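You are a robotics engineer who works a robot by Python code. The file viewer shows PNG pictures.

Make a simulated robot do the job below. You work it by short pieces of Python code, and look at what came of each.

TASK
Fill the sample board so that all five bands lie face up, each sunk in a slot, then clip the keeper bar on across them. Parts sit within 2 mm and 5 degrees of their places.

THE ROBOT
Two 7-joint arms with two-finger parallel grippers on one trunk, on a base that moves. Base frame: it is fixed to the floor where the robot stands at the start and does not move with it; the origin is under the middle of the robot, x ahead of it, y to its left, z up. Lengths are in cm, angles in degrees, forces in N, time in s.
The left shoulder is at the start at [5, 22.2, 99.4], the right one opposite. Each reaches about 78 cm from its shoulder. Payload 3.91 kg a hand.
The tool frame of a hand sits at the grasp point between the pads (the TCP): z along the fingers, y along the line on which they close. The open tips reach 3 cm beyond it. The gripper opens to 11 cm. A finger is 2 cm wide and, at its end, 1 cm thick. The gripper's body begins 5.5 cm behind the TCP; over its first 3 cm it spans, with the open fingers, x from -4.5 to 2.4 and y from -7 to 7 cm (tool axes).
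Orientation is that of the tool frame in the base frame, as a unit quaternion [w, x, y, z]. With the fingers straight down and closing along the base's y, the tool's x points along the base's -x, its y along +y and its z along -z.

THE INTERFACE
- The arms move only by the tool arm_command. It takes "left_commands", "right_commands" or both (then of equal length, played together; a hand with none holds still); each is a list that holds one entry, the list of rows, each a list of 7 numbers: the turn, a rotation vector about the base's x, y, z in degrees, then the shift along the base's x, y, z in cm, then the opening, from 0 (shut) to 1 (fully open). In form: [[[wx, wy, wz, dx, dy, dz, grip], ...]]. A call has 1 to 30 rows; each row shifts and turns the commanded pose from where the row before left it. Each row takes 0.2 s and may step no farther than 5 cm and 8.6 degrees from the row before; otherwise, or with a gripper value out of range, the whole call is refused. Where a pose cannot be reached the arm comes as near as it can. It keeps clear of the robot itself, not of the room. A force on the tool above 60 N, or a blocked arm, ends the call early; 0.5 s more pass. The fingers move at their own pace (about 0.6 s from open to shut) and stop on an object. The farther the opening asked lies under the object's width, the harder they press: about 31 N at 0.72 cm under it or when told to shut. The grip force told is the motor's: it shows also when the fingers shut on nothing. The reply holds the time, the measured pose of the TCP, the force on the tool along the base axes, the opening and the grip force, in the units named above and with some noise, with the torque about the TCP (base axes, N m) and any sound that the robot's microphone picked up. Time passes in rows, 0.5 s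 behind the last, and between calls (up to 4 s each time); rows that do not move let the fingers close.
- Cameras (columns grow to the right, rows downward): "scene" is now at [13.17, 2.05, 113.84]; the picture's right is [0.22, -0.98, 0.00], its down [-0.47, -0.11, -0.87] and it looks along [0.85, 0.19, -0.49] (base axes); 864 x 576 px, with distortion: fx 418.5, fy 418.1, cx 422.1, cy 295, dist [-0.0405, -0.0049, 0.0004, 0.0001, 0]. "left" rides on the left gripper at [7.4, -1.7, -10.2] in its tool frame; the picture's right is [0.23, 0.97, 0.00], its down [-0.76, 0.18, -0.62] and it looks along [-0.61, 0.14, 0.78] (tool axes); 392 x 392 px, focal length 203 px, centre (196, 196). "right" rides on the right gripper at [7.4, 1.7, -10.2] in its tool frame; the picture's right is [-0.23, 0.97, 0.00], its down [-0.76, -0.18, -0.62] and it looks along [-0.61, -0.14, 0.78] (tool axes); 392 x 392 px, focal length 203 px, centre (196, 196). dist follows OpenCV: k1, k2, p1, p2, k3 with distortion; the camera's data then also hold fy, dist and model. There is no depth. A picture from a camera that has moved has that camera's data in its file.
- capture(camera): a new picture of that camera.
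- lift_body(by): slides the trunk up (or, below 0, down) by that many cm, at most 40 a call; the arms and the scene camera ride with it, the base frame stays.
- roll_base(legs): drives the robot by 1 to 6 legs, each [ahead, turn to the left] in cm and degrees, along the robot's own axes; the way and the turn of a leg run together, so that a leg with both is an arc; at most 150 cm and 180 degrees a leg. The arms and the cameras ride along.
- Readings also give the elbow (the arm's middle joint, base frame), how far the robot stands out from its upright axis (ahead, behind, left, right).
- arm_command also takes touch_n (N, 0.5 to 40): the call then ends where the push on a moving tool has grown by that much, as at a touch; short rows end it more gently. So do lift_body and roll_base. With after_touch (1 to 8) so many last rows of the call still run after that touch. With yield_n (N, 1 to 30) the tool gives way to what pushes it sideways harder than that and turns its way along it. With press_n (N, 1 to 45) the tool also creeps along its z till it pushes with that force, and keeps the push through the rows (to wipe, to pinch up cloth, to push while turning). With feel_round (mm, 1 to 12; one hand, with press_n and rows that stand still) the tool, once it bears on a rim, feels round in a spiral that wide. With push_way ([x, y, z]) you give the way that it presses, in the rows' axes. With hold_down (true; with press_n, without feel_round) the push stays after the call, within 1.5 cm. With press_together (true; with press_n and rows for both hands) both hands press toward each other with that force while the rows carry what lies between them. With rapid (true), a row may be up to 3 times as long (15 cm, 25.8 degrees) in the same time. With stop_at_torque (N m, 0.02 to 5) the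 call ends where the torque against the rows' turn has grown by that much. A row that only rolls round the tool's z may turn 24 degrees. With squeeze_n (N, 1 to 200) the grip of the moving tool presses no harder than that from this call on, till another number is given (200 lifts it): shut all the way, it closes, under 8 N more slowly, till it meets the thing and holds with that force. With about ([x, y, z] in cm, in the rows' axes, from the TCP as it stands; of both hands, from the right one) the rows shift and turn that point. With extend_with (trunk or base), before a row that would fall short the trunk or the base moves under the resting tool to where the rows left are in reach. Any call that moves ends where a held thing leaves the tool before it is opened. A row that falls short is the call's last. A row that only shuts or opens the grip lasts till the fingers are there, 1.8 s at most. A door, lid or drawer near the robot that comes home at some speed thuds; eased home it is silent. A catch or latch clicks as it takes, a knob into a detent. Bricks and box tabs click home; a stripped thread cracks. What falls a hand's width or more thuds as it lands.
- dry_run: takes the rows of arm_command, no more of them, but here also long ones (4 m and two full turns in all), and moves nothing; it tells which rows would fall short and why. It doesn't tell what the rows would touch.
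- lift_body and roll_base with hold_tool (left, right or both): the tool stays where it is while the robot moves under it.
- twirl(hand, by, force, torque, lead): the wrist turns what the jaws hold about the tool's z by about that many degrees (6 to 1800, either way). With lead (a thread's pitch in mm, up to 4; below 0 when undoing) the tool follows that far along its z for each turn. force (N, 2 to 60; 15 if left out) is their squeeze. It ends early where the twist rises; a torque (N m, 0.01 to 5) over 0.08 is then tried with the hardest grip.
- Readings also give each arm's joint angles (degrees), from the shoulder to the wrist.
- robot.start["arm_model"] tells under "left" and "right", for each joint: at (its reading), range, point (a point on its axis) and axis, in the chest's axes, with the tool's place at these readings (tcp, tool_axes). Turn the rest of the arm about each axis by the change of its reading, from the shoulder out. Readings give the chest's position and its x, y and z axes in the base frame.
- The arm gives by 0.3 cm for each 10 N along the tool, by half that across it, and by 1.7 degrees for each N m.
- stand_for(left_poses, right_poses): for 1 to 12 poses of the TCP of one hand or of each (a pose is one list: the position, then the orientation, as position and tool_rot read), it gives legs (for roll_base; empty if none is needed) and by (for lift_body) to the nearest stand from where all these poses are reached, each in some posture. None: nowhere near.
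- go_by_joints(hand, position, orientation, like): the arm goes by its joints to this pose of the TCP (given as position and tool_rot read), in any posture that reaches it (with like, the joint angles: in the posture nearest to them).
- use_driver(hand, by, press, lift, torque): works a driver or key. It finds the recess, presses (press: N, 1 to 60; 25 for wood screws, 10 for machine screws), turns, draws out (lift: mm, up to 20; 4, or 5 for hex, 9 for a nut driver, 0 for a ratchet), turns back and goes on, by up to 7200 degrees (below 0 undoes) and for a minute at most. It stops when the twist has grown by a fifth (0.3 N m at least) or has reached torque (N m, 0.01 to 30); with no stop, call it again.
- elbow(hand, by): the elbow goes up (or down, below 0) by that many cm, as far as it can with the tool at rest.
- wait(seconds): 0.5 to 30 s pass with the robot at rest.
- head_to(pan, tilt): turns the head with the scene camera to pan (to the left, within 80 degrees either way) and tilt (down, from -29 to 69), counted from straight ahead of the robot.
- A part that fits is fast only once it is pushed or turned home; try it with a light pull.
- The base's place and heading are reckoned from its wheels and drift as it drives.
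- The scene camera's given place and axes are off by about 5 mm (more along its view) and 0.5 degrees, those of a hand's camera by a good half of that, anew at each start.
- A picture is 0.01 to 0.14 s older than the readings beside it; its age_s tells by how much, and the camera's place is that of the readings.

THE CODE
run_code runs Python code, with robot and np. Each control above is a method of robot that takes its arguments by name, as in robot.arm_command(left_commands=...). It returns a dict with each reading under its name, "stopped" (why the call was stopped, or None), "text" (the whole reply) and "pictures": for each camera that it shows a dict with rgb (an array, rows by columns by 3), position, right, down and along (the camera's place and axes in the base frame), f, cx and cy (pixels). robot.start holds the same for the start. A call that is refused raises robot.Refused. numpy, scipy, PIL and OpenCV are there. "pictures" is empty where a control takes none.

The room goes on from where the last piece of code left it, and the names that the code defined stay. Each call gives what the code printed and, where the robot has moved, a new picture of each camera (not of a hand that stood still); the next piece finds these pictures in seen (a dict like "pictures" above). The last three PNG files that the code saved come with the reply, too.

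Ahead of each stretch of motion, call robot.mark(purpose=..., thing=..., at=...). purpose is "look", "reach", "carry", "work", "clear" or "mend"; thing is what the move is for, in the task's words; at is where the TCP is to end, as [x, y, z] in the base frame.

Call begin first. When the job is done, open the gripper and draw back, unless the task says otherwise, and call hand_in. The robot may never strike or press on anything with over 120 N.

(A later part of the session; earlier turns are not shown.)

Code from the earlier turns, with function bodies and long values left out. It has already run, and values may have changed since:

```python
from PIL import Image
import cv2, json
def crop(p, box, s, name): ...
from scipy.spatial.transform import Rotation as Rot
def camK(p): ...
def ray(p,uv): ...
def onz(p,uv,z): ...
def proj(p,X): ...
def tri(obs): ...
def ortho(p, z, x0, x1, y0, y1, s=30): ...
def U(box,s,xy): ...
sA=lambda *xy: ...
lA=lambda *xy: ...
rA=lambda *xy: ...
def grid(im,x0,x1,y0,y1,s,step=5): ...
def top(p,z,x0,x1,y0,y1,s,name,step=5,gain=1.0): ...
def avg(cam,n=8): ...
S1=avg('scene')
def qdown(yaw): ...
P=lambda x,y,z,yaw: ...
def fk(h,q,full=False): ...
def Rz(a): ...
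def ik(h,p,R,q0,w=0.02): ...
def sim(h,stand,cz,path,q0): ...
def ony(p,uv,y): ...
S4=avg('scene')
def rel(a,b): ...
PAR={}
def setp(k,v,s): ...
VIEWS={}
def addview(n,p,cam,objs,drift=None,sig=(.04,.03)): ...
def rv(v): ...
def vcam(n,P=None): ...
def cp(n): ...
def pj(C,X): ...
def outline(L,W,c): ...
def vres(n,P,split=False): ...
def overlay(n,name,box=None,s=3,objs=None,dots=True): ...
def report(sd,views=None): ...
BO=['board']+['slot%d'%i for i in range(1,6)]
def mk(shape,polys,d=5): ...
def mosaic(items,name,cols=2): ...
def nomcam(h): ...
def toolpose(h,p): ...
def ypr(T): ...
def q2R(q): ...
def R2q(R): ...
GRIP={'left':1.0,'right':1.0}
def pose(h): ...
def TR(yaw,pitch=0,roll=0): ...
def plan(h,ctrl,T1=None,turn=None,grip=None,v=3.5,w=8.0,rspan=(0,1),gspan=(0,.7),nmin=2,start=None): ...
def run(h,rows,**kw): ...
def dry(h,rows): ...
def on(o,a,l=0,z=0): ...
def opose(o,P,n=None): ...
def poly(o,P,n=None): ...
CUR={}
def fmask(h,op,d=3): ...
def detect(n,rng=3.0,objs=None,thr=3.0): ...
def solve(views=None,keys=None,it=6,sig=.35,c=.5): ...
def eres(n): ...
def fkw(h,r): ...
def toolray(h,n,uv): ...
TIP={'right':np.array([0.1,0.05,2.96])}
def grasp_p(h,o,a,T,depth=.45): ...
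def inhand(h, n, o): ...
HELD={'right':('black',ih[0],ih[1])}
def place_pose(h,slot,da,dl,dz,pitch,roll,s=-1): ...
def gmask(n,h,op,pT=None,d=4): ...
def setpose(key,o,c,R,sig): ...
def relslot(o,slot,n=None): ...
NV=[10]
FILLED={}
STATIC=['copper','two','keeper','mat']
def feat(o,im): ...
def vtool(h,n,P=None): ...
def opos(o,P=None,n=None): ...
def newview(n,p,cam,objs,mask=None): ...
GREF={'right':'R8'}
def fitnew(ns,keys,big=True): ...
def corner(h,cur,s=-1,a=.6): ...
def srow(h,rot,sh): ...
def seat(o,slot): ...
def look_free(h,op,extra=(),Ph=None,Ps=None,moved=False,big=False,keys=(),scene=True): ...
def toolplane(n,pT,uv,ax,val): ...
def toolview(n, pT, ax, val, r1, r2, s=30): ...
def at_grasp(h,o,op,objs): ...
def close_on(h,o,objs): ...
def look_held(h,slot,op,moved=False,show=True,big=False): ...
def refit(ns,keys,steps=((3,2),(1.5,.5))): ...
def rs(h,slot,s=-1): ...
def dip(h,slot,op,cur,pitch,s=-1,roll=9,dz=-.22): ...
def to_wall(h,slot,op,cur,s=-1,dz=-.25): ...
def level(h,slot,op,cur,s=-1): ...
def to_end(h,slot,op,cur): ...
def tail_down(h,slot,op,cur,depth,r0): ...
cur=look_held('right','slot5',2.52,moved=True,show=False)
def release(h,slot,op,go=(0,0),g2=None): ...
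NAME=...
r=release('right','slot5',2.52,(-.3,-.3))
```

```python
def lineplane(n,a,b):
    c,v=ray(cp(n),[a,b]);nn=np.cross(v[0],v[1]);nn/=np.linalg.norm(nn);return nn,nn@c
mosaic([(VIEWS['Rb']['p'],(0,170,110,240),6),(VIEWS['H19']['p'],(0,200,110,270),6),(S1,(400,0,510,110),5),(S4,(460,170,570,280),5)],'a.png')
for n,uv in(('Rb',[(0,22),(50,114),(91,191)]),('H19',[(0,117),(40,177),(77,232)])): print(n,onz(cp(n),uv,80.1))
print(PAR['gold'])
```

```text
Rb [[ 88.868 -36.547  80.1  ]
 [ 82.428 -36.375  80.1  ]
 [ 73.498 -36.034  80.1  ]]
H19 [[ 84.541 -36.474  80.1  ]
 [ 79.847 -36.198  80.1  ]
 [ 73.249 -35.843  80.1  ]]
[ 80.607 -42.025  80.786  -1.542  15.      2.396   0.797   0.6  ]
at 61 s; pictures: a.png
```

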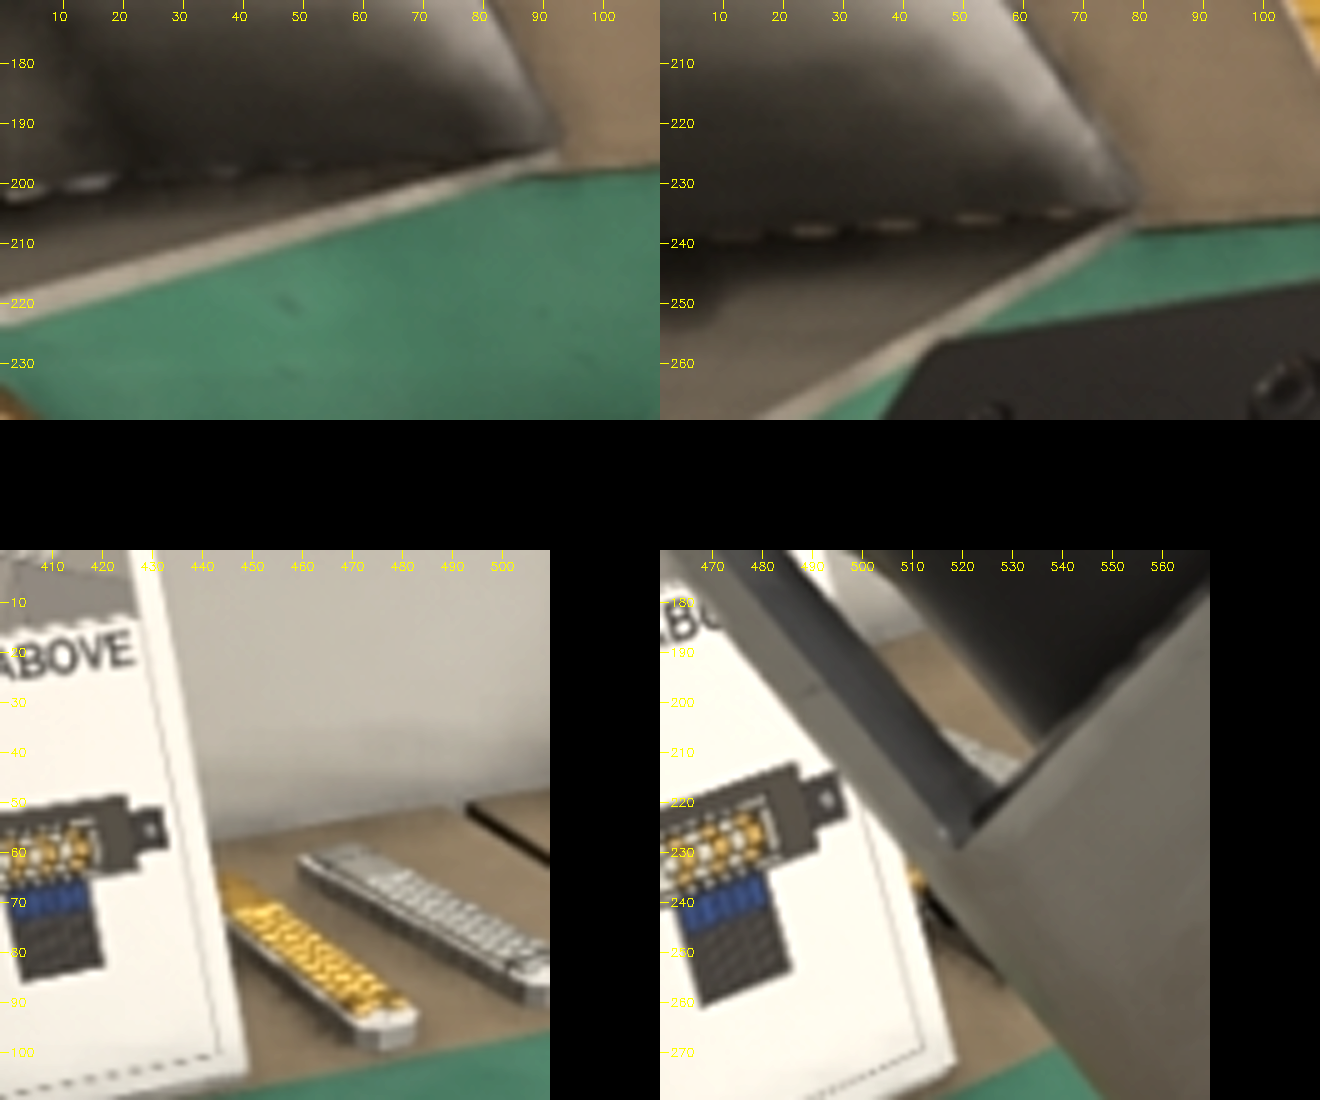

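```python
Tgold=rv([6,0,0])@TR(180+PAR['gold'][3]);g=grasp_p('right','gold',-2.4,Tgold,.38);print(g)
hv=g+[0,-1.6,5]
rows=plan('right',[[65,12,92.5],[64.5,-10,93],[65,-45,93],hv+[-2,-2,3.5],hv],Tgold,grip=.38,v=4.4,rspan=(.2,.8))
print((pose('right')[0]+np.cumsum(np.array(rows)[:,3:6],0)).round(1)[-9:])
d=robot.dry_run(right_commands=[rows])['text'];print(d);assert d.startswith('every row')
robot.mark(purpose='reach',thing='gold band',at=g.tolist())
r=run('right',rows)
ng,ih=at_grasp('right','gold',r['right_opening'],['gold','mat']);eres(ng)
def check_board(name='a.png',z=.32,s=45):
    NV[0]+=1;k=NV[0];n='S%d'%k;setp('mvB%d'%k,PAR[CUR['board']],[1,1,.001,2,.001,.001]);CUR['board']='mvB%d'%k
    newview(n,avg('scene',6),'scene',[x for x in BO if x not in FILLED]+STATIC);VIEWS[n]['occ']=list(FILLED.values())
    fitnew([n],[CUR['board']],big=False);boardview(n,name,z,s);return n
def boardview(n,name,z=.32,s=45,lines=True):
    cb,Rb=opos('board',PAR,n);a=11-(np.arange(22*s)+.5)/s;l=15-(np.arange(30*s)+.5)/s;Lx,A=np.meshgrid(l,a)
    uv=pj(vcam(n),np.c_[A.ravel(),Lx.ravel(),np.full(A.size,z)]@Rb.T+cb).reshape(A.shape+(2,)).astype(np.float32)
    im=np.clip(cv2.remap(VIEWS[n]['p']['rgb'],uv[...,0],uv[...,1],cv2.INTER_CUBIC)*1.4,0,255).astype(np.uint8)
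    for sl in BO[1:] if lines else []:
        q=PAR[sl];xy=outline(q[2],q[3],q[4])+q[:2]
        for x,y in xy: cv2.drawMarker(im,(int(round((15-y)*s-.5)),int(round((11-x)*s-.5))),(255,0,0),cv2.MARKER_CROSS,9,1)
    Image.fromarray(im).save(name)
n=check_board();print(PAR[CUR['board']])
```

```text
[ 78.158 -42.273  83.39 ]
[[ 64.7 -27.4  93. ]
 [ 64.9 -31.6  93. ]
 [ 65.3 -35.8  93. ]
 [ 66.1 -39.9  92.9]
 [ 67.8 -43.7  92.7]
 [ 71.4 -45.5  92.3]
 [ 75.4 -45.2  91.1]
 [ 77.4 -44.4  89.4]
 [ 78.2 -43.9  88.4]]
every row is in reach
t 65.3 stop None | p [ 77.923 -43.738  88.164] ypr [178.849  -0.084  -5.927] | F [0.0, -0.1, -0.2] [0.01, -0.01, 0.0] open 4.23 0.1 
  q [60.5, 94.3, -48.4, 82.1, -83.6, 102.1, 5.3] elb [49.77, -45.26, 100.74] chest [32.19, 3.88, 99.48] ["right joints allow a turn about the tool's z of: [160.0, -170.0]"]
H29 in hand [ 2.612 -1.107  7.813] yaw 0.63 tilt [-0.117  5.437] v [-0.114 -0.52  -0.1   -0.074  0.166 -0.281]
H29 {'gold': [nan, 0.21, 0.51, -0.48, nan, -0.31], 'mat': [-0.02, -0.31, nan, nan, nan, 0.12]}
[68.324 27.286 -0.    -0.969  0.    -0.   ]
at 65 s; pictures: scene, right, a.png
```

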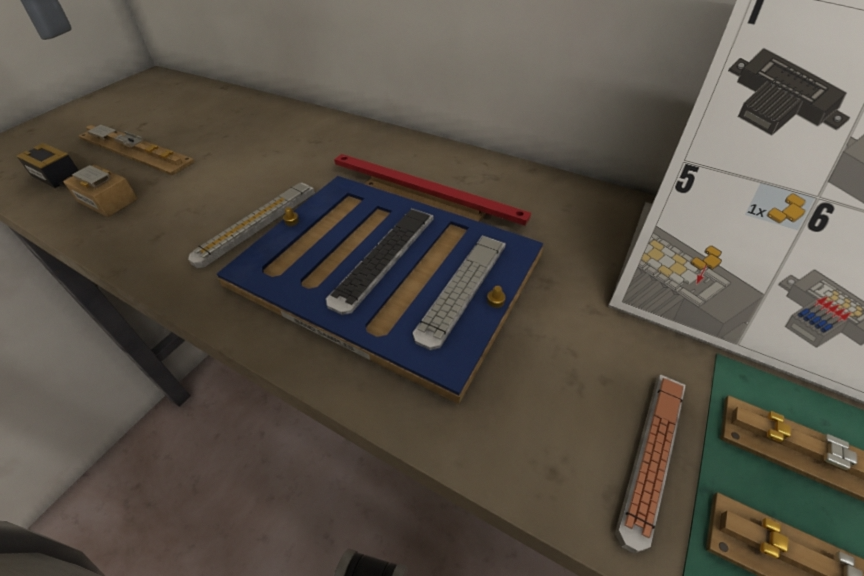

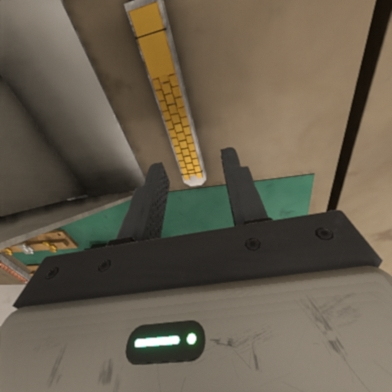

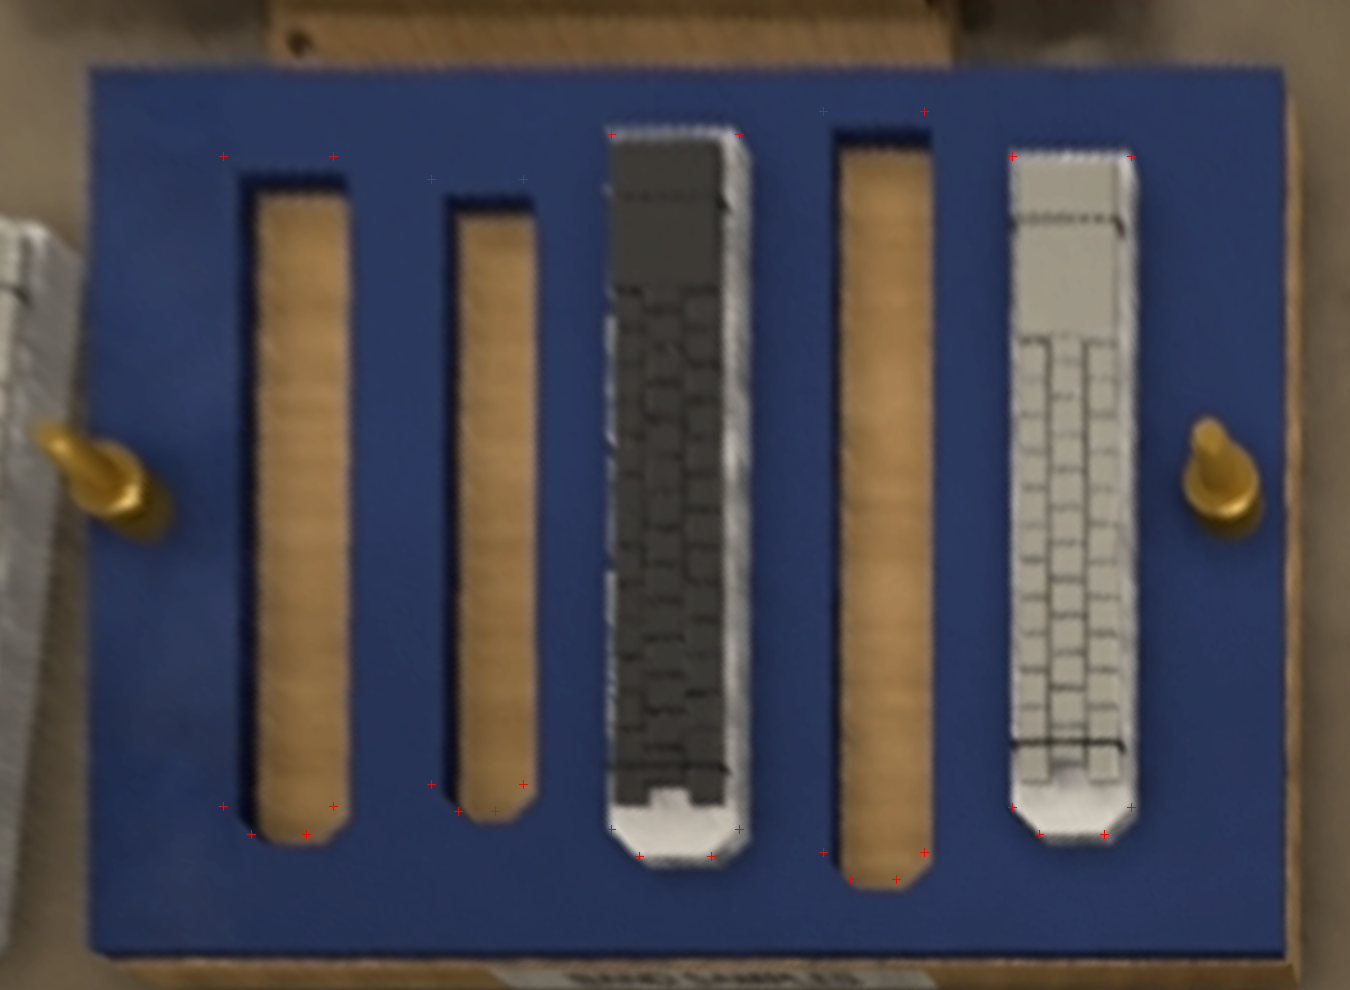

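```python
TIP['left']=np.array([0.0,0.1,3.0])
def longrows(h,poses):
    p,T=pose(h);out=[]
    for q,R in poses:
        out.append([*map(float,Rot.from_matrix(R@T.T).as_rotvec(degrees=True)),*map(float,np.array(q)-p),GRIP[h]]);p,T=np.array(q,float),R
    return out
dry('left',longrows('left',[((66.7,45,88),TR(-7.4)),((66.7,45,83.4),TR(-7.4)),((66.7,45,89),TR(-7.4)),((67.3,23,86),TR(-1,-3,9)),((67.3,23,85),TR(-1)),((67.3,23,90),TR(-1)),((60.8,-.4,88),TR(-2.4)),((60.8,-.4,83.4),TR(-2.4)),((60.8,-.4,89),TR(-2.4)),((68.4,31.7,86),TR(-1,-3,9))]))
q0=np.array(r['left_joint angles']);A=np.array(r['chest axes']).T;c0=np.array(r['chest position'])
for like in([118,62,-108,101,104,-94,17],[100,62,-88,101,95,-100,17],[140,58,-130,101,115,-90,17]):
    q1,e=ik('left',A.T@(np.array([66.2,45.3,92])-c0),A.T@TR(-7.4),np.array(like,float));print(q1.round(),e)
    print([ (A@fk('left',q0+(q1-q0)*t)[0]+c0).round().tolist() for t in np.linspace(0,1,7)])
```

```text
left hand would fall short: row 4, 5, 7, 8, 9, 10 (row 4: joint 1, 2 at its end (1 is at the shoulder); short by 2.3 cm and 1.0 degrees; another posture of the arm reaches the last pose; with extend_with the robot looks for a place from which the rows are in reach)
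[ 120.   61. -107.   99.  105.  -97.   15.] 7.432120471764329e-05
[[57.0, 52.0, 106.0], [52.0, 58.0, 102.0], [51.0, 59.0, 96.0], [54.0, 56.0, 91.0], [59.0, 52.0, 89.0], [64.0, 47.0, 89.0], [66.0, 45.0, 92.0]]
[ 104.   62.  -86.   99.   99. -105.   17.] 9.654513184858266e-05
[[57.0, 52.0, 106.0], [52.0, 57.0, 103.0], [51.0, 59.0, 97.0], [53.0, 57.0, 92.0], [58.0, 54.0, 90.0], [63.0, 49.0, 90.0], [66.0, 45.0, 92.0]]
[ 137.   56. -130.   99.  114.  -87.   12.] 0.00010527157679792728
[[57.0, 52.0, 106.0], [52.0, 58.0, 102.0], [52.0, 58.0, 95.0], [56.0, 54.0, 90.0], [62.0, 49.0, 88.0], [65.0, 45.0, 89.0], [66.0, 45.0, 92.0]]
at 65 s; pictures: scene
```

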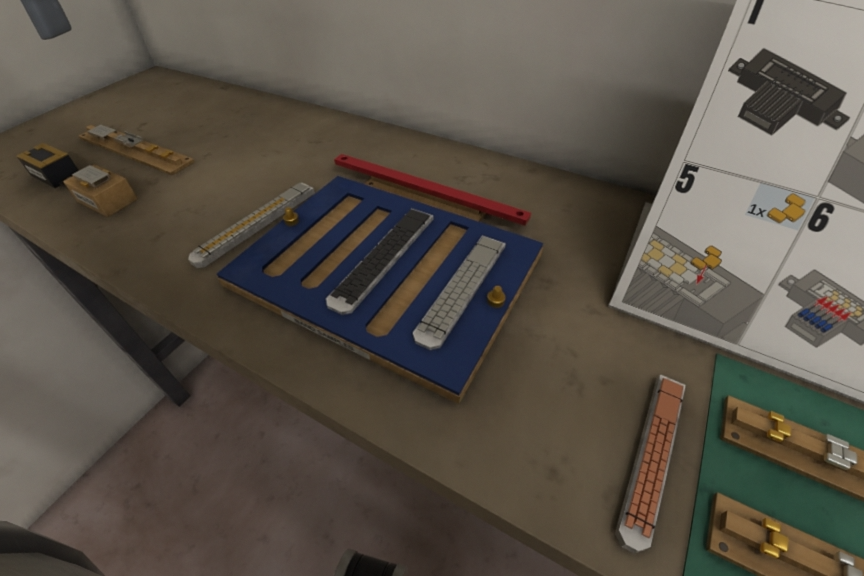

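```python
Tg=TR(PAR['two'][3]);g=grasp_p('left','two',-1.0,Tg,.34);print(g)
robot.mark(purpose='reach',thing='two-tone band',at=g.tolist())
r=robot.go_by_joints(hand='left',position=[66.3,45.2,93.],orientation=R2q(Tg),like=[112,62,-96,99,102,-101,16])
print(r['text'])
nh,ns=look_free('left',10.99,['two'],big=True)
for k in('cam_left','cam_right','two','board','v_'+nh,CUR['board']): print(k,PAR[k])
eres(nh);overlay(nh,'a.png',(0,0,392,260),3)
for z in(2.8,3,3.2):
    c,v=toolray('left','L3',[(120.5,137.6),(120.5,162),(268.3,169.3),(257.5,188)]);X=c+v*((z-c[2])/v[:,2])[:,None];print(z,X[:,:2].ravel())
```

```text
[66.725 44.943 83.421]
time: 69.8
left_position: [66.35, 45.2, 93.0]
left_tool_rot: [-0.001, 0.066, 0.998, -0.001]
left_wrist_force: [-0.4, -1.5, -0.7]
left_ft_torque: [0.01, 0.03, -0.02]
left_opening: 10.99
left_grasp_force: 0.1
left_joint angles: [109.3, 61.1, -91.3, 98.1, 101.8, -104.1, 16.5]
left_elbow: [40.33, 54.57, 104.62]
right_position: [78.05, -43.87, 88.3]
right_tool_rot: [-0.052, 0.999, -0.012, 0.0]
right_wrist_force: [-0.7, 0.8, -0.2]
right_ft_torque: [0.01, 0.01, 0.03]
right_opening: 4.23
right_grasp_force: 0.1
right_joint angles: [66.7, 94.0, -53.7, 82.0, -84.2, 102.7, 5.6]
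right_elbow: [50.04, -45.38, 100.6]
trunk travel left (down, up): [-23.6, 24.7]
robot x, y, heading: [32.22, 3.67, 13.9]
stands out: [48.1, 29.3, 53.6, 64.8]
chest position: [32.19, 3.88, 99.4]
chest axes: [[0.9691, 0.2467, 0.0], [-0.2467, 0.9691, 0.0], [0.0, 0.0, 1.0]]
head pan, tilt: [14.0, 48.0]
cam_left [ 0.212 -0.267 -0.154  0.     0.057 -0.649 -0.15   0.192]
cam_right [ 0.259  0.193 -0.223  0.246 -0.223 -0.252 -0.196  0.383]
two [67.715 44.862 80.784 -7.437 16.895  2.238  0.793  0.58 ]
board [64.258 26.629 81.773 -1.525 19.814 26.835  0.481]
v_H31 [-0.05   0.074  0.103  0.082 -0.095  0.116]
mvB30 [68.307 27.275 -0.    -0.987  0.    -0.   ]
H31 {'board': [-0.8, 0.08, nan, 0.0, nan, nan], 'slot1': [0.11, -0.06, -0.4, 0.28, 0.07, 0.02], 'slot2': [nan, -0.05, -0.22, 0.95, -0.3, -0.13], 'slot4': [0.05, -0.11, nan, nan, nan, 0.0], 'two': [-0.01, 0.11, -0.47, nan, -0.71, 0.02], 'keeper': [nan, -0.08, nan, nan, nan, nan]}
2.8 [ 1.07  -5.559 -0.896 -5.556  1.029  5.609 -0.841  5.537]
3 [ 0.971 -5.614 -1.024 -5.611  0.93   5.718 -0.968  5.645]
3.2 [ 0.873 -5.669 -1.151 -5.666  0.83   5.828 -1.095  5.754]
at 70 s; pictures: scene, left, a.png
```

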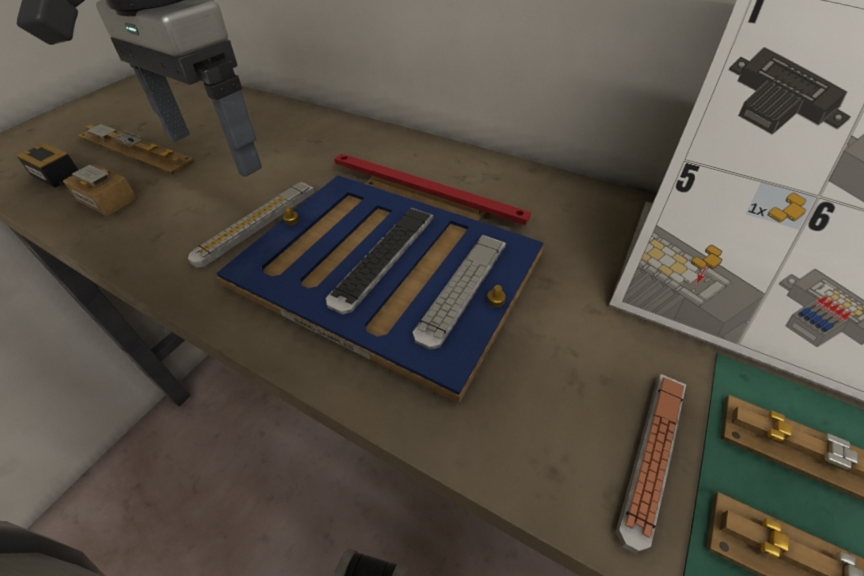

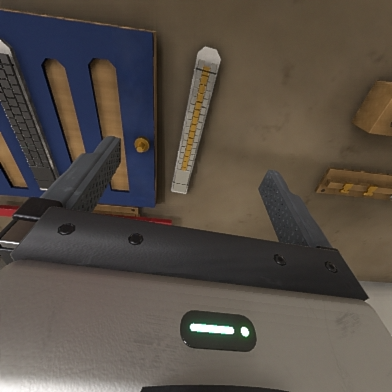

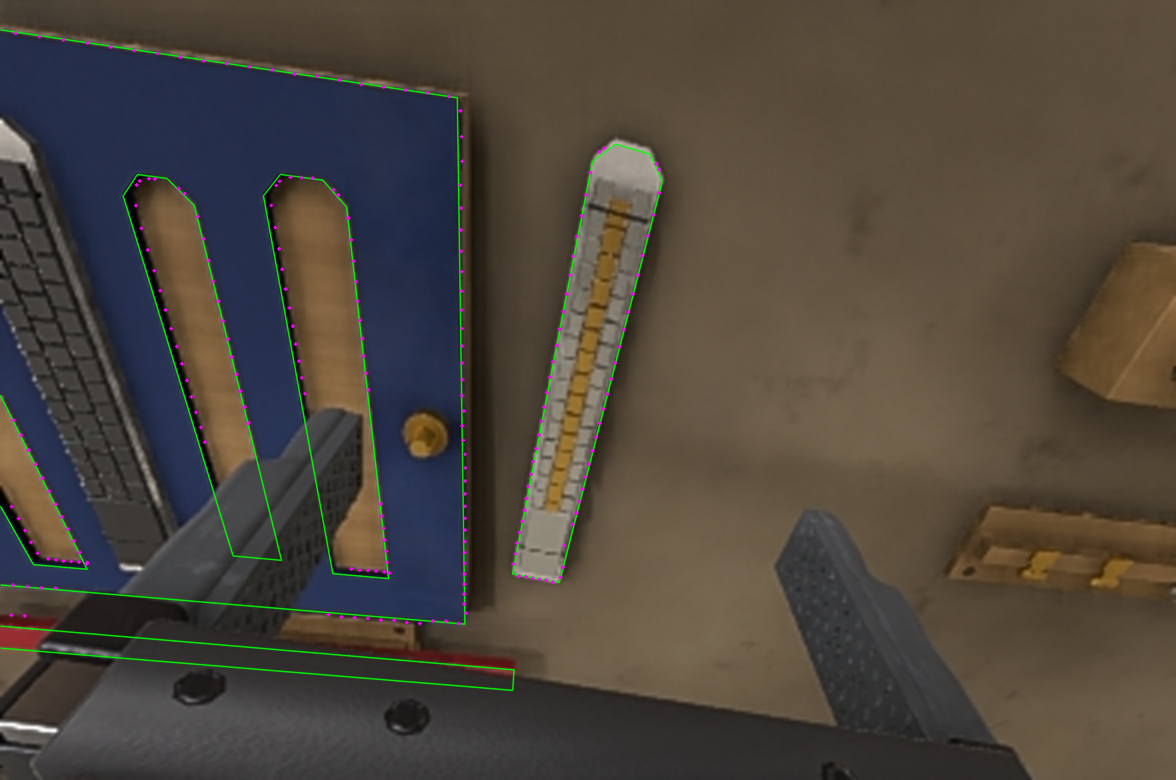

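```python
TIP['left']=np.array([0.03,0.02,2.88])
Tg=TR(PAR['two'][3]);g=grasp_p('left','two',-1.0,Tg,.33)
rows=plan('left',[g+[0,0,4],g],Tg,grip=.29,v=1.5,gspan=(0,.35),start=vtool('left',nh));print(len(rows))
r=run('left',rows)
def at_grasp(h,o,op,objs,prev=None):
    NV[0]+=1;n='H%d'%NV[0];newview(n,avg(h,3),h,objs,fmask(h,op));VIEWS[n]['occ']=list(FILLED.values());fitnew([n],[],big=False)
    ih=inhand(h,n,o);print(n,'in hand',ih[0],'yaw',np.degrees(np.arcsin(ih[1][1,0])).round(2),'tilt',np.degrees(ih[1][2,:2]),'v',PAR['v_'+n]);eres(n);overlay(n,'a.png',(0,0,392,260),3);return n,ih
n,ih=at_grasp('left','two',r['left_opening'],['two','board','slot1','slot2'])
```

```text
9
t 71.9 stop None | p [66.723 44.821 83.415] ypr [-7.516  0.096 -0.102] | F [0.5, 0.8, -0.1] [-0.01, -0.02, -0.01] open 3.21 0.0 
  q [100.1, 63.0, -96.8, 102.3, 95.0, -91.3, 17.3] elb [39.47, 55.32, 101.94] chest [32.15, 4.06, 99.28] ["left joints allow a turn about the tool's z of: [190.0, -150.0]"]
H32 in hand [-0.948  0.052  2.598] yaw 0.12 tilt [ 0.01  -0.048] v [ 0.116  0.003 -0.049  0.112 -0.003  0.06 ]
H32 {'two': [nan, 0.1, -1.11, nan, -0.27, 0.17], 'board': [nan, 0.2, nan, 0.04, nan, nan], 'slot1': [nan, -0.05, -0.47, 0.39, -0.34, -0.03], 'slot2': [nan, -0.0, nan, nan, nan, 0.04]}
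at 72 s; pictures: scene, left, a.png
```

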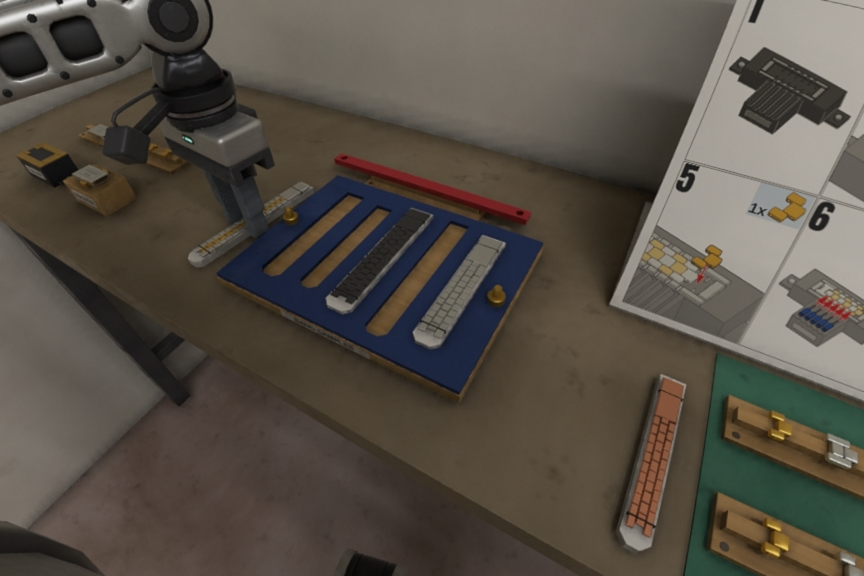

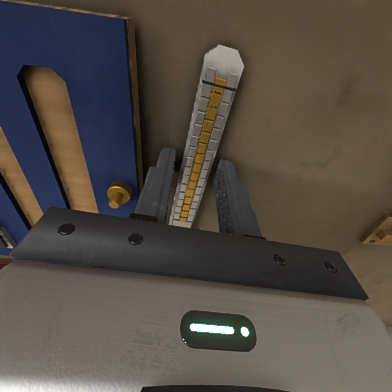

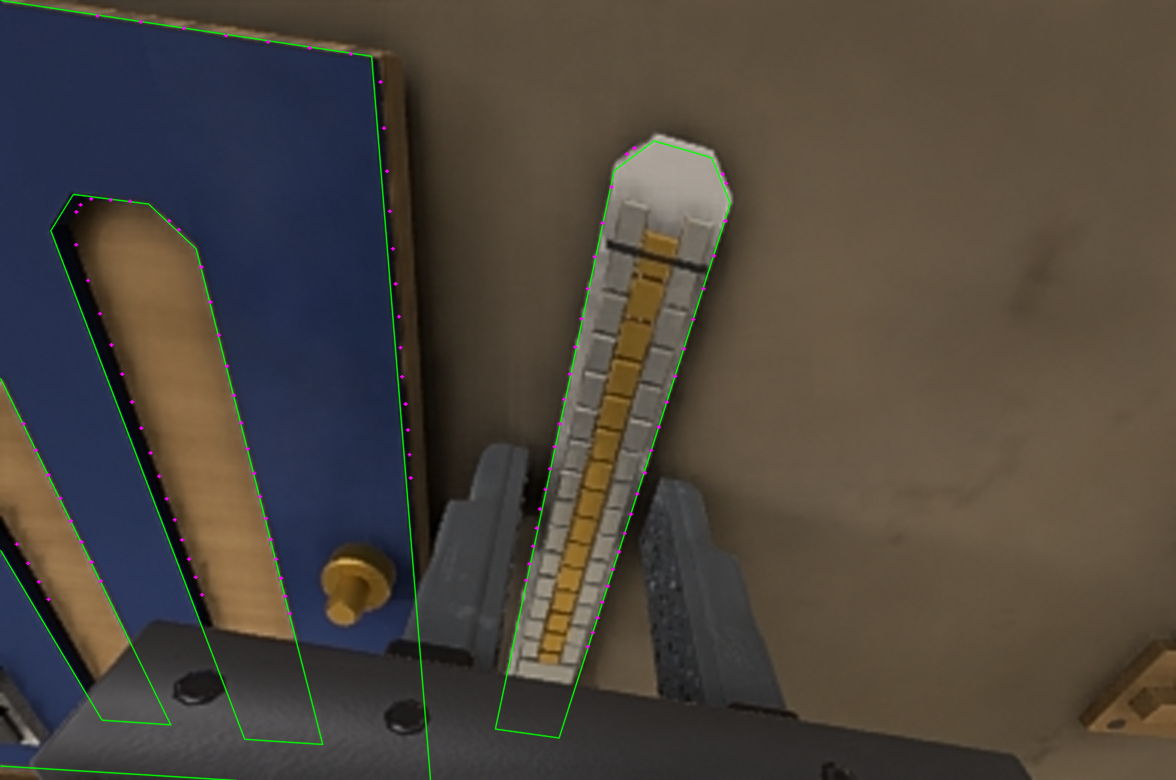

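```python
b=PAR['two'].copy();b[0]-=.07;b[4]=16.98;b[5]=2.2;b[7]=.6;setp('two',b,[5,5,5,10,.02,.01,.02,.02])
def close_on(h,o,objs,prev,sig=(.5,.5,.02,2,.1,.1),init=None):
    r=run(h,[[0,0,0,0,0,0,0.]]*2);b=PAR[o];k='g_'+o;ih=inhand(h,prev,o);d=ih[3]@[0,TIP[h][1]-ih[0][1],0]
    setp(k,np.array([b[0]+d[0],b[1]+d[1],0,b[3],0,0])+(0 if init is None else np.array(init)),sig);CUR[o]=k
    NV[0]+=1;n='H%d'%NV[0];newview(n,avg(h,3),h,objs,fmask(h,r[h+'_opening']));VIEWS[n]['occ']=list(FILLED.values())
    setp('v_'+n,PAR['v_'+prev],[.07]*3+[.04]*3);refit([n],[k],((4,3),(2.5,1),(1.5,.5)))
    ih=inhand(h,n,o);print(n,'in hand',ih[0],'yaw',np.degrees(np.arcsin(ih[1][1,0])).round(2));GREF[h]=n;HELD[h]=(o,ih[0],ih[1]);eres(n)
    if o in STATIC: STATIC.remove(o)
    return r
r=close_on('left','two',['two','board','slot1','slot2'],n)
mosaic([(VIEWS[GREF['left']]['p'],(140,130,250,230),7),(avg('scene',3),(205,180,285,253),9.6)],'a.png')
ph,Th=place_pose('left','slot4',.4,.3,1.2,3.5,9);p0,_=pose('left')
rows=plan('left',[p0+[0,0,4.5],p0+[0,-2,6.5],ph+[0,3,3],ph+[0,0,2],ph],Th,rspan=(.25,.9),v=2.4)
print((p0+np.cumsum(np.array(rows)[:,3:6],0)).round(1));dry('left',rows)
```

```text
t 72.7 stop None | p [66.731 44.826 83.428] ypr [-7.505 -0.    -0.075] | F [0.9, 0.6, 1.2] [-0.01, -0.08, -0.01] open 2.11 30.6 
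  q [100.1, 63.0, -96.8, 102.4, 95.0, -91.2, 17.3] elb [39.97, 55.46, 101.78] chest [32.15, 4.06, 99.28] ["left joints allow a turn about the tool's z of: [190.0, -150.0]"]
H33 in hand [-0.891  0.015  2.599] yaw 0.14
H33 {'two': [nan, -0.05, -0.1, 0.07, -0.04, -0.13], 'board': [nan, 0.08, nan, -0.05, nan, nan], 'slot1': [nan, -0.02, -0.48, 0.65, -0.11, -0.01], 'slot2': [nan, -0.0, nan, nan, nan, 0.03]}
[[66.7 44.8 84.2]
 [66.7 44.7 85.8]
 [66.7 44.3 88.2]
 [66.8 42.4 89.5]
 [66.9 40.1 89.8]
 [67.  37.7 89.9]
 [67.1 35.3 89.9]
 [67.2 32.9 89.9]
 [67.3 30.5 89.9]
 [67.4 28.1 89.8]
 [67.5 25.7 89.7]
 [67.5 23.5 89.1]
 [67.5 22.7 87.7]
 [67.5 22.6 86.9]]
every row is in reach
at 73 s; pictures: scene, left, a.png
```

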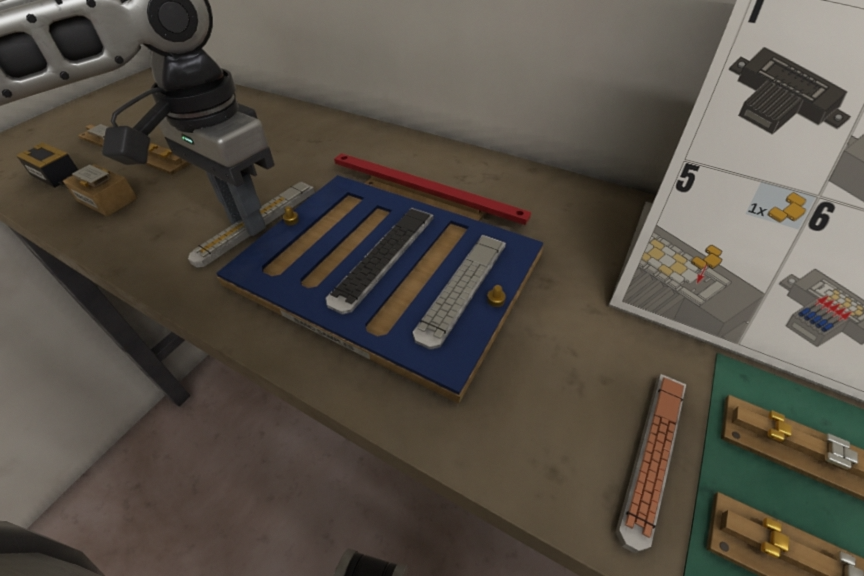

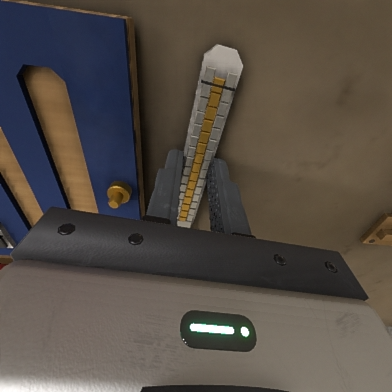

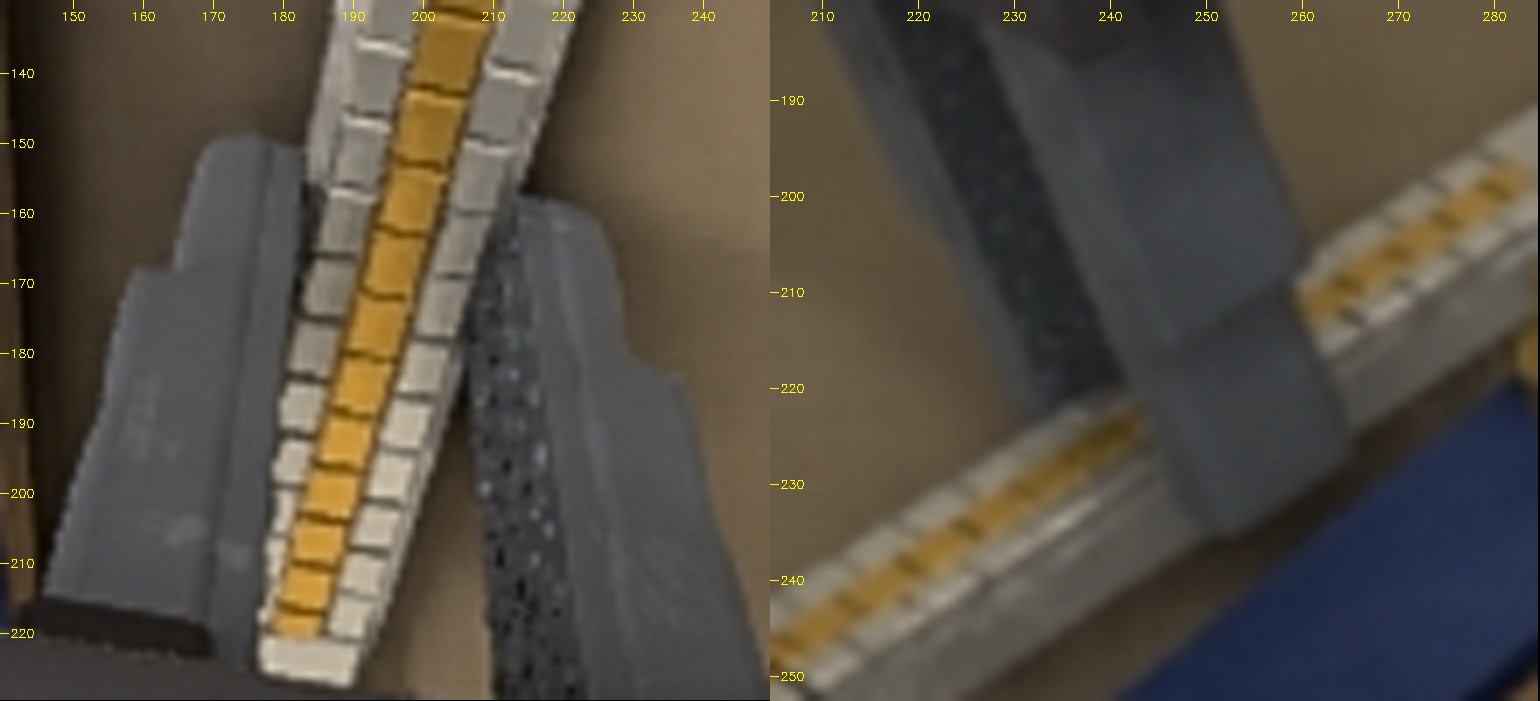

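```python
ph,Th=place_pose('left','slot4',.4,.3,1.1,3.5,11)
rows=plan('left',[p0+[0,0,4.5],p0+[0,-2,6.2],ph+[0,3,2.8],ph+[0,0,2],ph],Th,rspan=(.25,.9),v=2.4)
robot.mark(purpose='carry',thing='two-tone band',at=place_pose('left','slot4',0,0,-.4,0,0)[0].tolist())
r=run('left',rows)
cur=look_held('left','slot4',2.11,moved=True)
```

```text
t 75.9 stop None | p [67.405 22.435 86.993] ypr [-1.212 -3.638 10.943] | F [-0.2, -0.2, -0.6] [0.0, 0.02, -0.03] open 2.11 31.0 
  q [105.9, 28.1, -95.2, 112.1, 96.4, -95.8, 67.7] elb [53.72, 45.22, 106.55] chest [32.16, 4.06, 99.3] ["left joints allow a turn about the tool's z of: [240.0, -100.0]"]
two vs slot4 nose [0.304 0.332 1.197] shoulder- [0.316 0.352 1.027] tail [0.272 0.328 2.245] ypr [-0.014 -3.536 10.885]
slip [ 0.001  0.009 -0.007  0.007  0.18   0.013] in hand [-0.891  0.023  2.595] board [68.3   27.282 -0.966] v [ 0.137  0.024  0.123  0.087 -0.198  0.191]
at 76 s; pictures: scene, left, a.png, b.png
```

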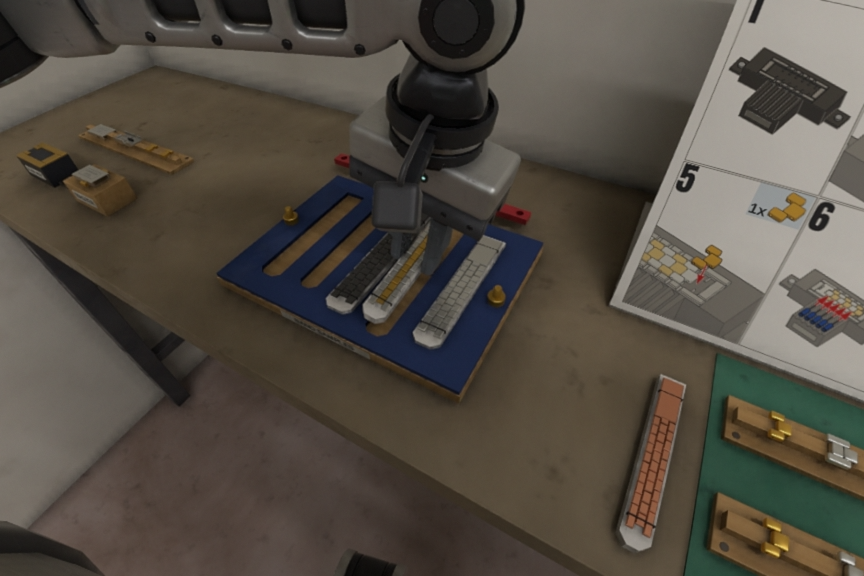

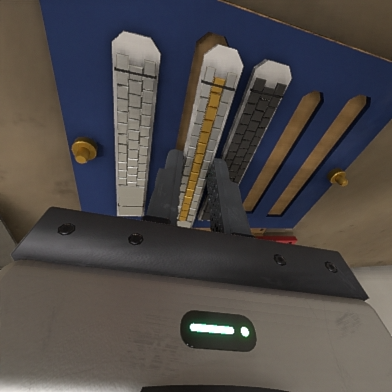

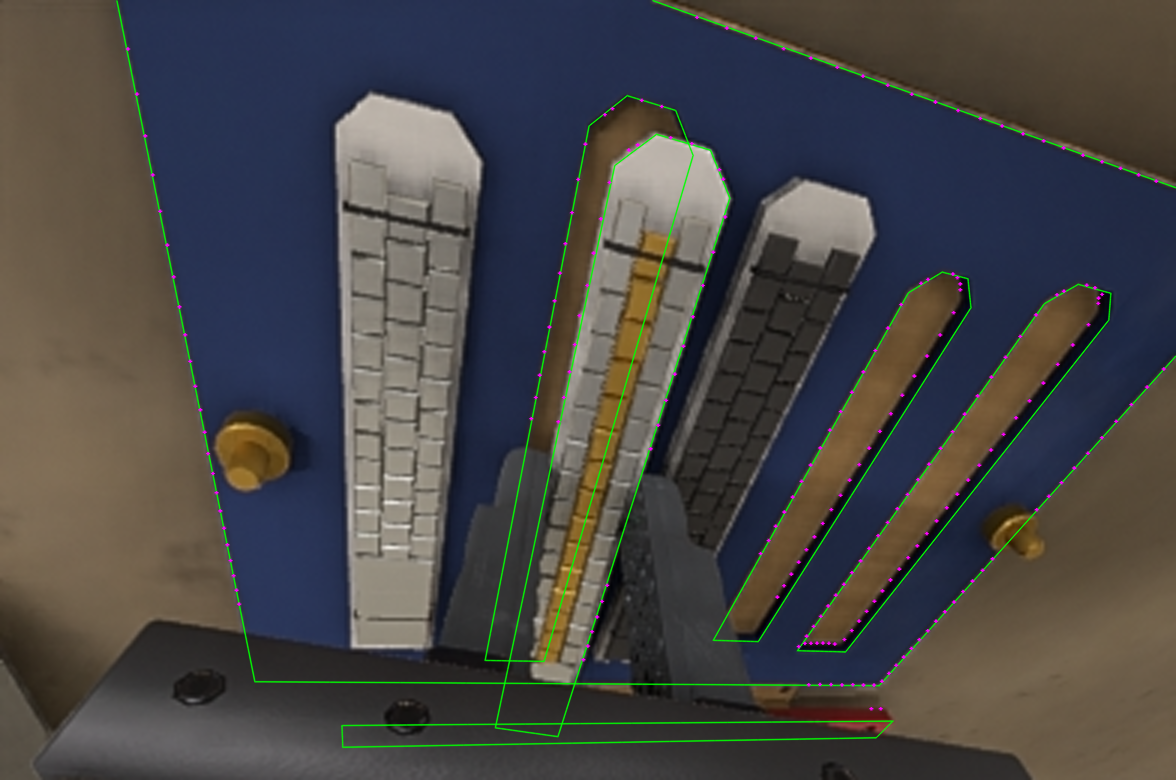

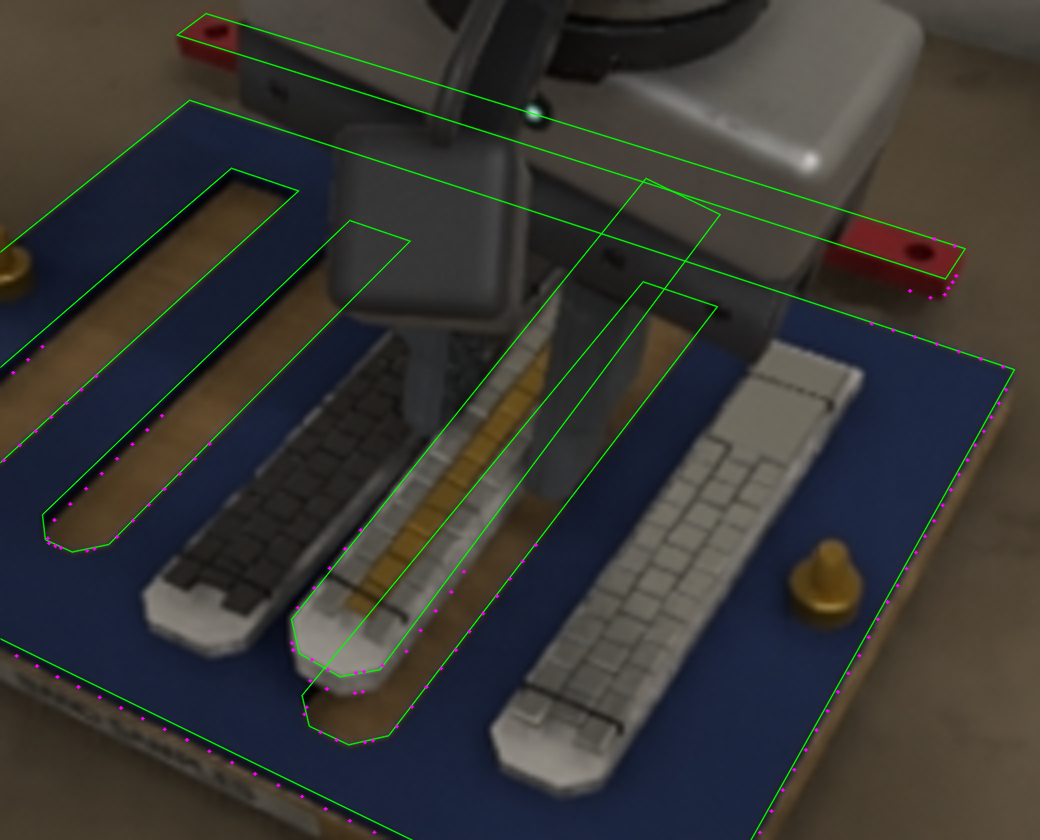

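```python
def to_end(h,slot,op,cur,r0):
    no,sh,ta,e=rs(h,slot);fy=(opos('board')[1].T@r0[h+'_wrist_force'])[1]
    rows=[srow(h,[0,0,0],[-.05,fy*.006,0])]*2+[srow(h,[0,0,0],[-.05,0,0])]*max(1,int((no[0]+.15)/.05))
    r=run(h,rows,touch_n=2.5);return look_held(h,slot,op,show=False),r
def enter(h,slot,op,cur,pitch,roll,s=-1):
    cur,r=dip(h,slot,op,cur,pitch,s,roll,-.22);no,sh,ta,e=rs(h,slot,s)
    if r['stopped'] or sh[2]>0.02 or no[0]<.15: return cur,r,0
    cur,r=to_wall(h,slot,op,cur,s);no,sh,ta,e=rs(h,slot,s)
    if sh[2]>-.12 or abs(sh[1])>.1: return cur,r,1
    cur,r=level(h,slot,op,cur,s);no,sh,ta,e=rs(h,slot,s)
    if r['stopped'] or no[2]>-.1 or abs(no[1])>.08 or r[h+'_wrist_force'][2]>2: return cur,r,2
    cur,r=to_end(h,slot,op,cur,r);return cur,r,3
cur,r,k=enter('left','slot4',2.11,cur,3.5,11);print(k)
```

```text
t 77.3 stop None | p [67.613 22.409 85.566] ypr [-1.153 -3.648 10.976] | F [-0.4, -0.4, -0.7] [-0.04, 0.03, -0.01] open 2.11 31.2 
  q [104.5, 27.7, -96.1, 112.0, 94.7, -94.7, 68.0] elb [54.35, 44.96, 105.98] chest [32.16, 4.05, 99.3] ["left joints allow a turn about the tool's z of: [240.0, -100.0]"]
two vs slot4 nose [ 0.53   0.21  -0.091] shoulder- [ 0.541  0.229 -0.261] tail [0.498 0.2   0.953] ypr [-0.032 -3.527 10.854]
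slip [-0.003  0.008 -0.007  0.008  0.153  0.042] in hand [-0.895  0.022  2.595] board [68.3   27.282 -0.966] v [ 0.091  0.101  0.119  0.029 -0.086  0.077]
t 79.5 stop stopped in row 9 (left hand): the force on the tool changed by as much as was asked; the commanded pose now lies on the row's line, as far along as the tool got | p [67.715 22.129 85.764] ypr [-1.162 -3.72  10.93 ] | F [0.3, 0.2, 0.0] [-0.02, 0.03, -0.03] open 2.11 30.7 
  q [104.4, 27.3, -96.0, 111.8, 94.8, -94.8, 68.2] elb [54.54, 44.48, 105.72] chest [32.16, 4.06, 99.3] ["left joints allow a turn about the tool's z of: [240.0, -100.0]", "stopped in row 9 (left hand): the force on the tool changed by as much as was asked; the commanded pose now lies on the row's line, as far along as the tool got"]
two vs slot4 nose [ 0.549 -0.01  -0.037] shoulder- [ 0.557  0.009 -0.208] tail [ 0.518 -0.055  0.984] ypr [-0.153 -3.449 10.861]
slip [-0.001  0.007 -0.008  0.01   0.18   0.146] in hand [-0.892  0.02   2.594] board [68.3   27.282 -0.966] v [ 0.006  0.068  0.05   0.056 -0.23   0.144]
t 81.3 stop None | p [67.361 22.77  85.404] ypr [-0.653 -3.576  0.402] | F [1.1, 3.0, -2.1] [0.07, -0.02, -0.17] open 2.11 30.8 
  q [101.2, 35.0, -92.5, 114.1, 96.7, -88.7, 64.0] elb [51.85, 47.91, 104.23] chest [32.17, 4.08, 99.3] ["left joints allow a turn about the tool's z of: [230.0, -110.0]"]
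two vs slot4 nose [ 0.214 -0.03  -0.265] shoulder- [ 0.213 -0.031 -0.238] tail [ 0.185 -0.038  0.721] ypr [-0.027 -3.329  0.432]
slip [ 0.007  0.009 -0.009  0.006  0.242  0.459] in hand [-0.885  0.017  2.594] board [68.305 27.278 -0.969] v [ 0.11   0.044  0.003  0.052 -0.093  0.036]
t 82.7 stop stopped in row 4 (left hand): the force on the tool changed by as much as was asked; the commanded pose now lies on the row's line, as far along as the tool got | p [67.263 22.774 85.456] ypr [-0.753 -3.394  0.332] | F [-0.9, 3.3, -0.5] [0.1, 0.05, -0.14] open 2.11 31.2 
  q [101.1, 35.0, -92.4, 114.0, 96.8, -88.7, 63.9] elb [51.85, 47.91, 104.23] chest [32.15, 4.07, 99.3] ["left joints allow a turn about the tool's z of: [230.0, -110.0]", "stopped in row 4 (left hand): the force on the tool changed by as much as was asked; the commanded pose now lies on the row's line, as far along as the tool got"]
two vs slot4 nose [ 0.16  -0.032 -0.274] shoulder- [ 0.159 -0.032 -0.246] tail [ 0.135 -0.036  0.656] ypr [-0.016 -3.141  0.255]
slip [ 0.004  0.011 -0.01   0.005  0.259  0.459] in hand [-0.888  0.018  2.593] board [68.305 27.278 -0.969] v [ 0.096  0.052  0.153  0.05  -0.109  0.136]
3
at 83 s; pictures: scene, left
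```

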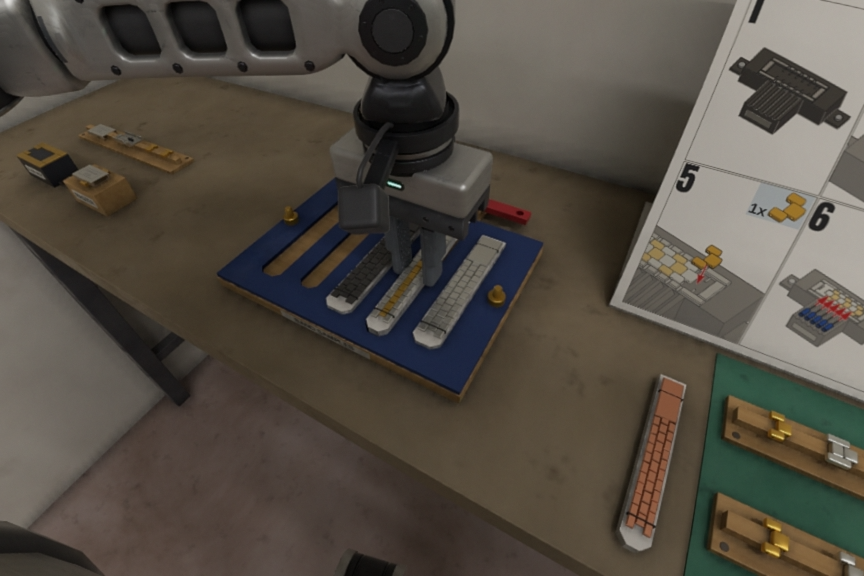

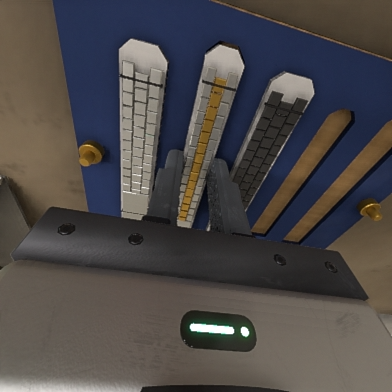

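```python
r=run('left',[srow('left',[0,0,0],[-.05,.025,-.015])]*2+[srow('left',[0,0,0],[-.045,0,0])]*4,touch_n=4)
cur=look_held('left','slot4',2.11,moved=True,show=False)
no,sh,ta,e=rs('left','slot4')
if no[0]<.05: cur,r=tail_down('left','slot4',2.11,cur,.34,r)
```

```text
t 84.1 stop None | p [67.2   22.778 85.519] ypr [-0.651 -3.453  0.165] | F [0.5, 1.0, -0.8] [0.07, 0.0, -0.11] open 2.11 31.1 
  q [101.2, 35.3, -92.3, 114.6, 96.7, -88.7, 64.2] elb [51.74, 48.05, 103.95] chest [32.16, 4.07, 99.3] ["left joints allow a turn about the tool's z of: [230.0, -110.0]"]
two vs slot4 nose [ 0.004 -0.033 -0.235] shoulder- [ 0.004 -0.033 -0.204] tail [-0.022 -0.018  0.709] ypr [ 0.053 -3.186  0.135]
slip [ 0.004  0.01  -0.012  0.008  0.309  0.434] in hand [-0.888  0.018  2.592] board [68.301 27.278 -0.961] v [ 0.143  0.052  0.089  0.085 -0.204  0.086]
t 85.9 stop None | p [67.356 22.753 85.14 ] ypr [-0.646 -0.432  0.437] | F [3.6, 1.4, -0.2] [0.07, 0.01, -0.09] open 2.11 30.8 
  q [100.4, 34.1, -92.6, 111.8, 98.7, -90.0, 62.7] elb [52.25, 47.48, 103.81] chest [32.18, 4.06, 99.3] ["left joints allow a turn about the tool's z of: [230.0, -110.0]"]
two vs slot4 nose [-0.057 -0.039 -0.274] shoulder- [-0.054 -0.038 -0.277] tail [-0.058  0.01  -0.22 ] ypr [ 0.167 -0.18   0.253]
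slip [ 0.004  0.009 -0.009 -0.     0.258  0.466] in hand [-0.888  0.016  2.594] board [68.305 27.277 -0.965] v [ 0.073  0.074  0.281  0.119 -0.227  0.123]
at 86 s; pictures: scene, left, a.png, b.png
```

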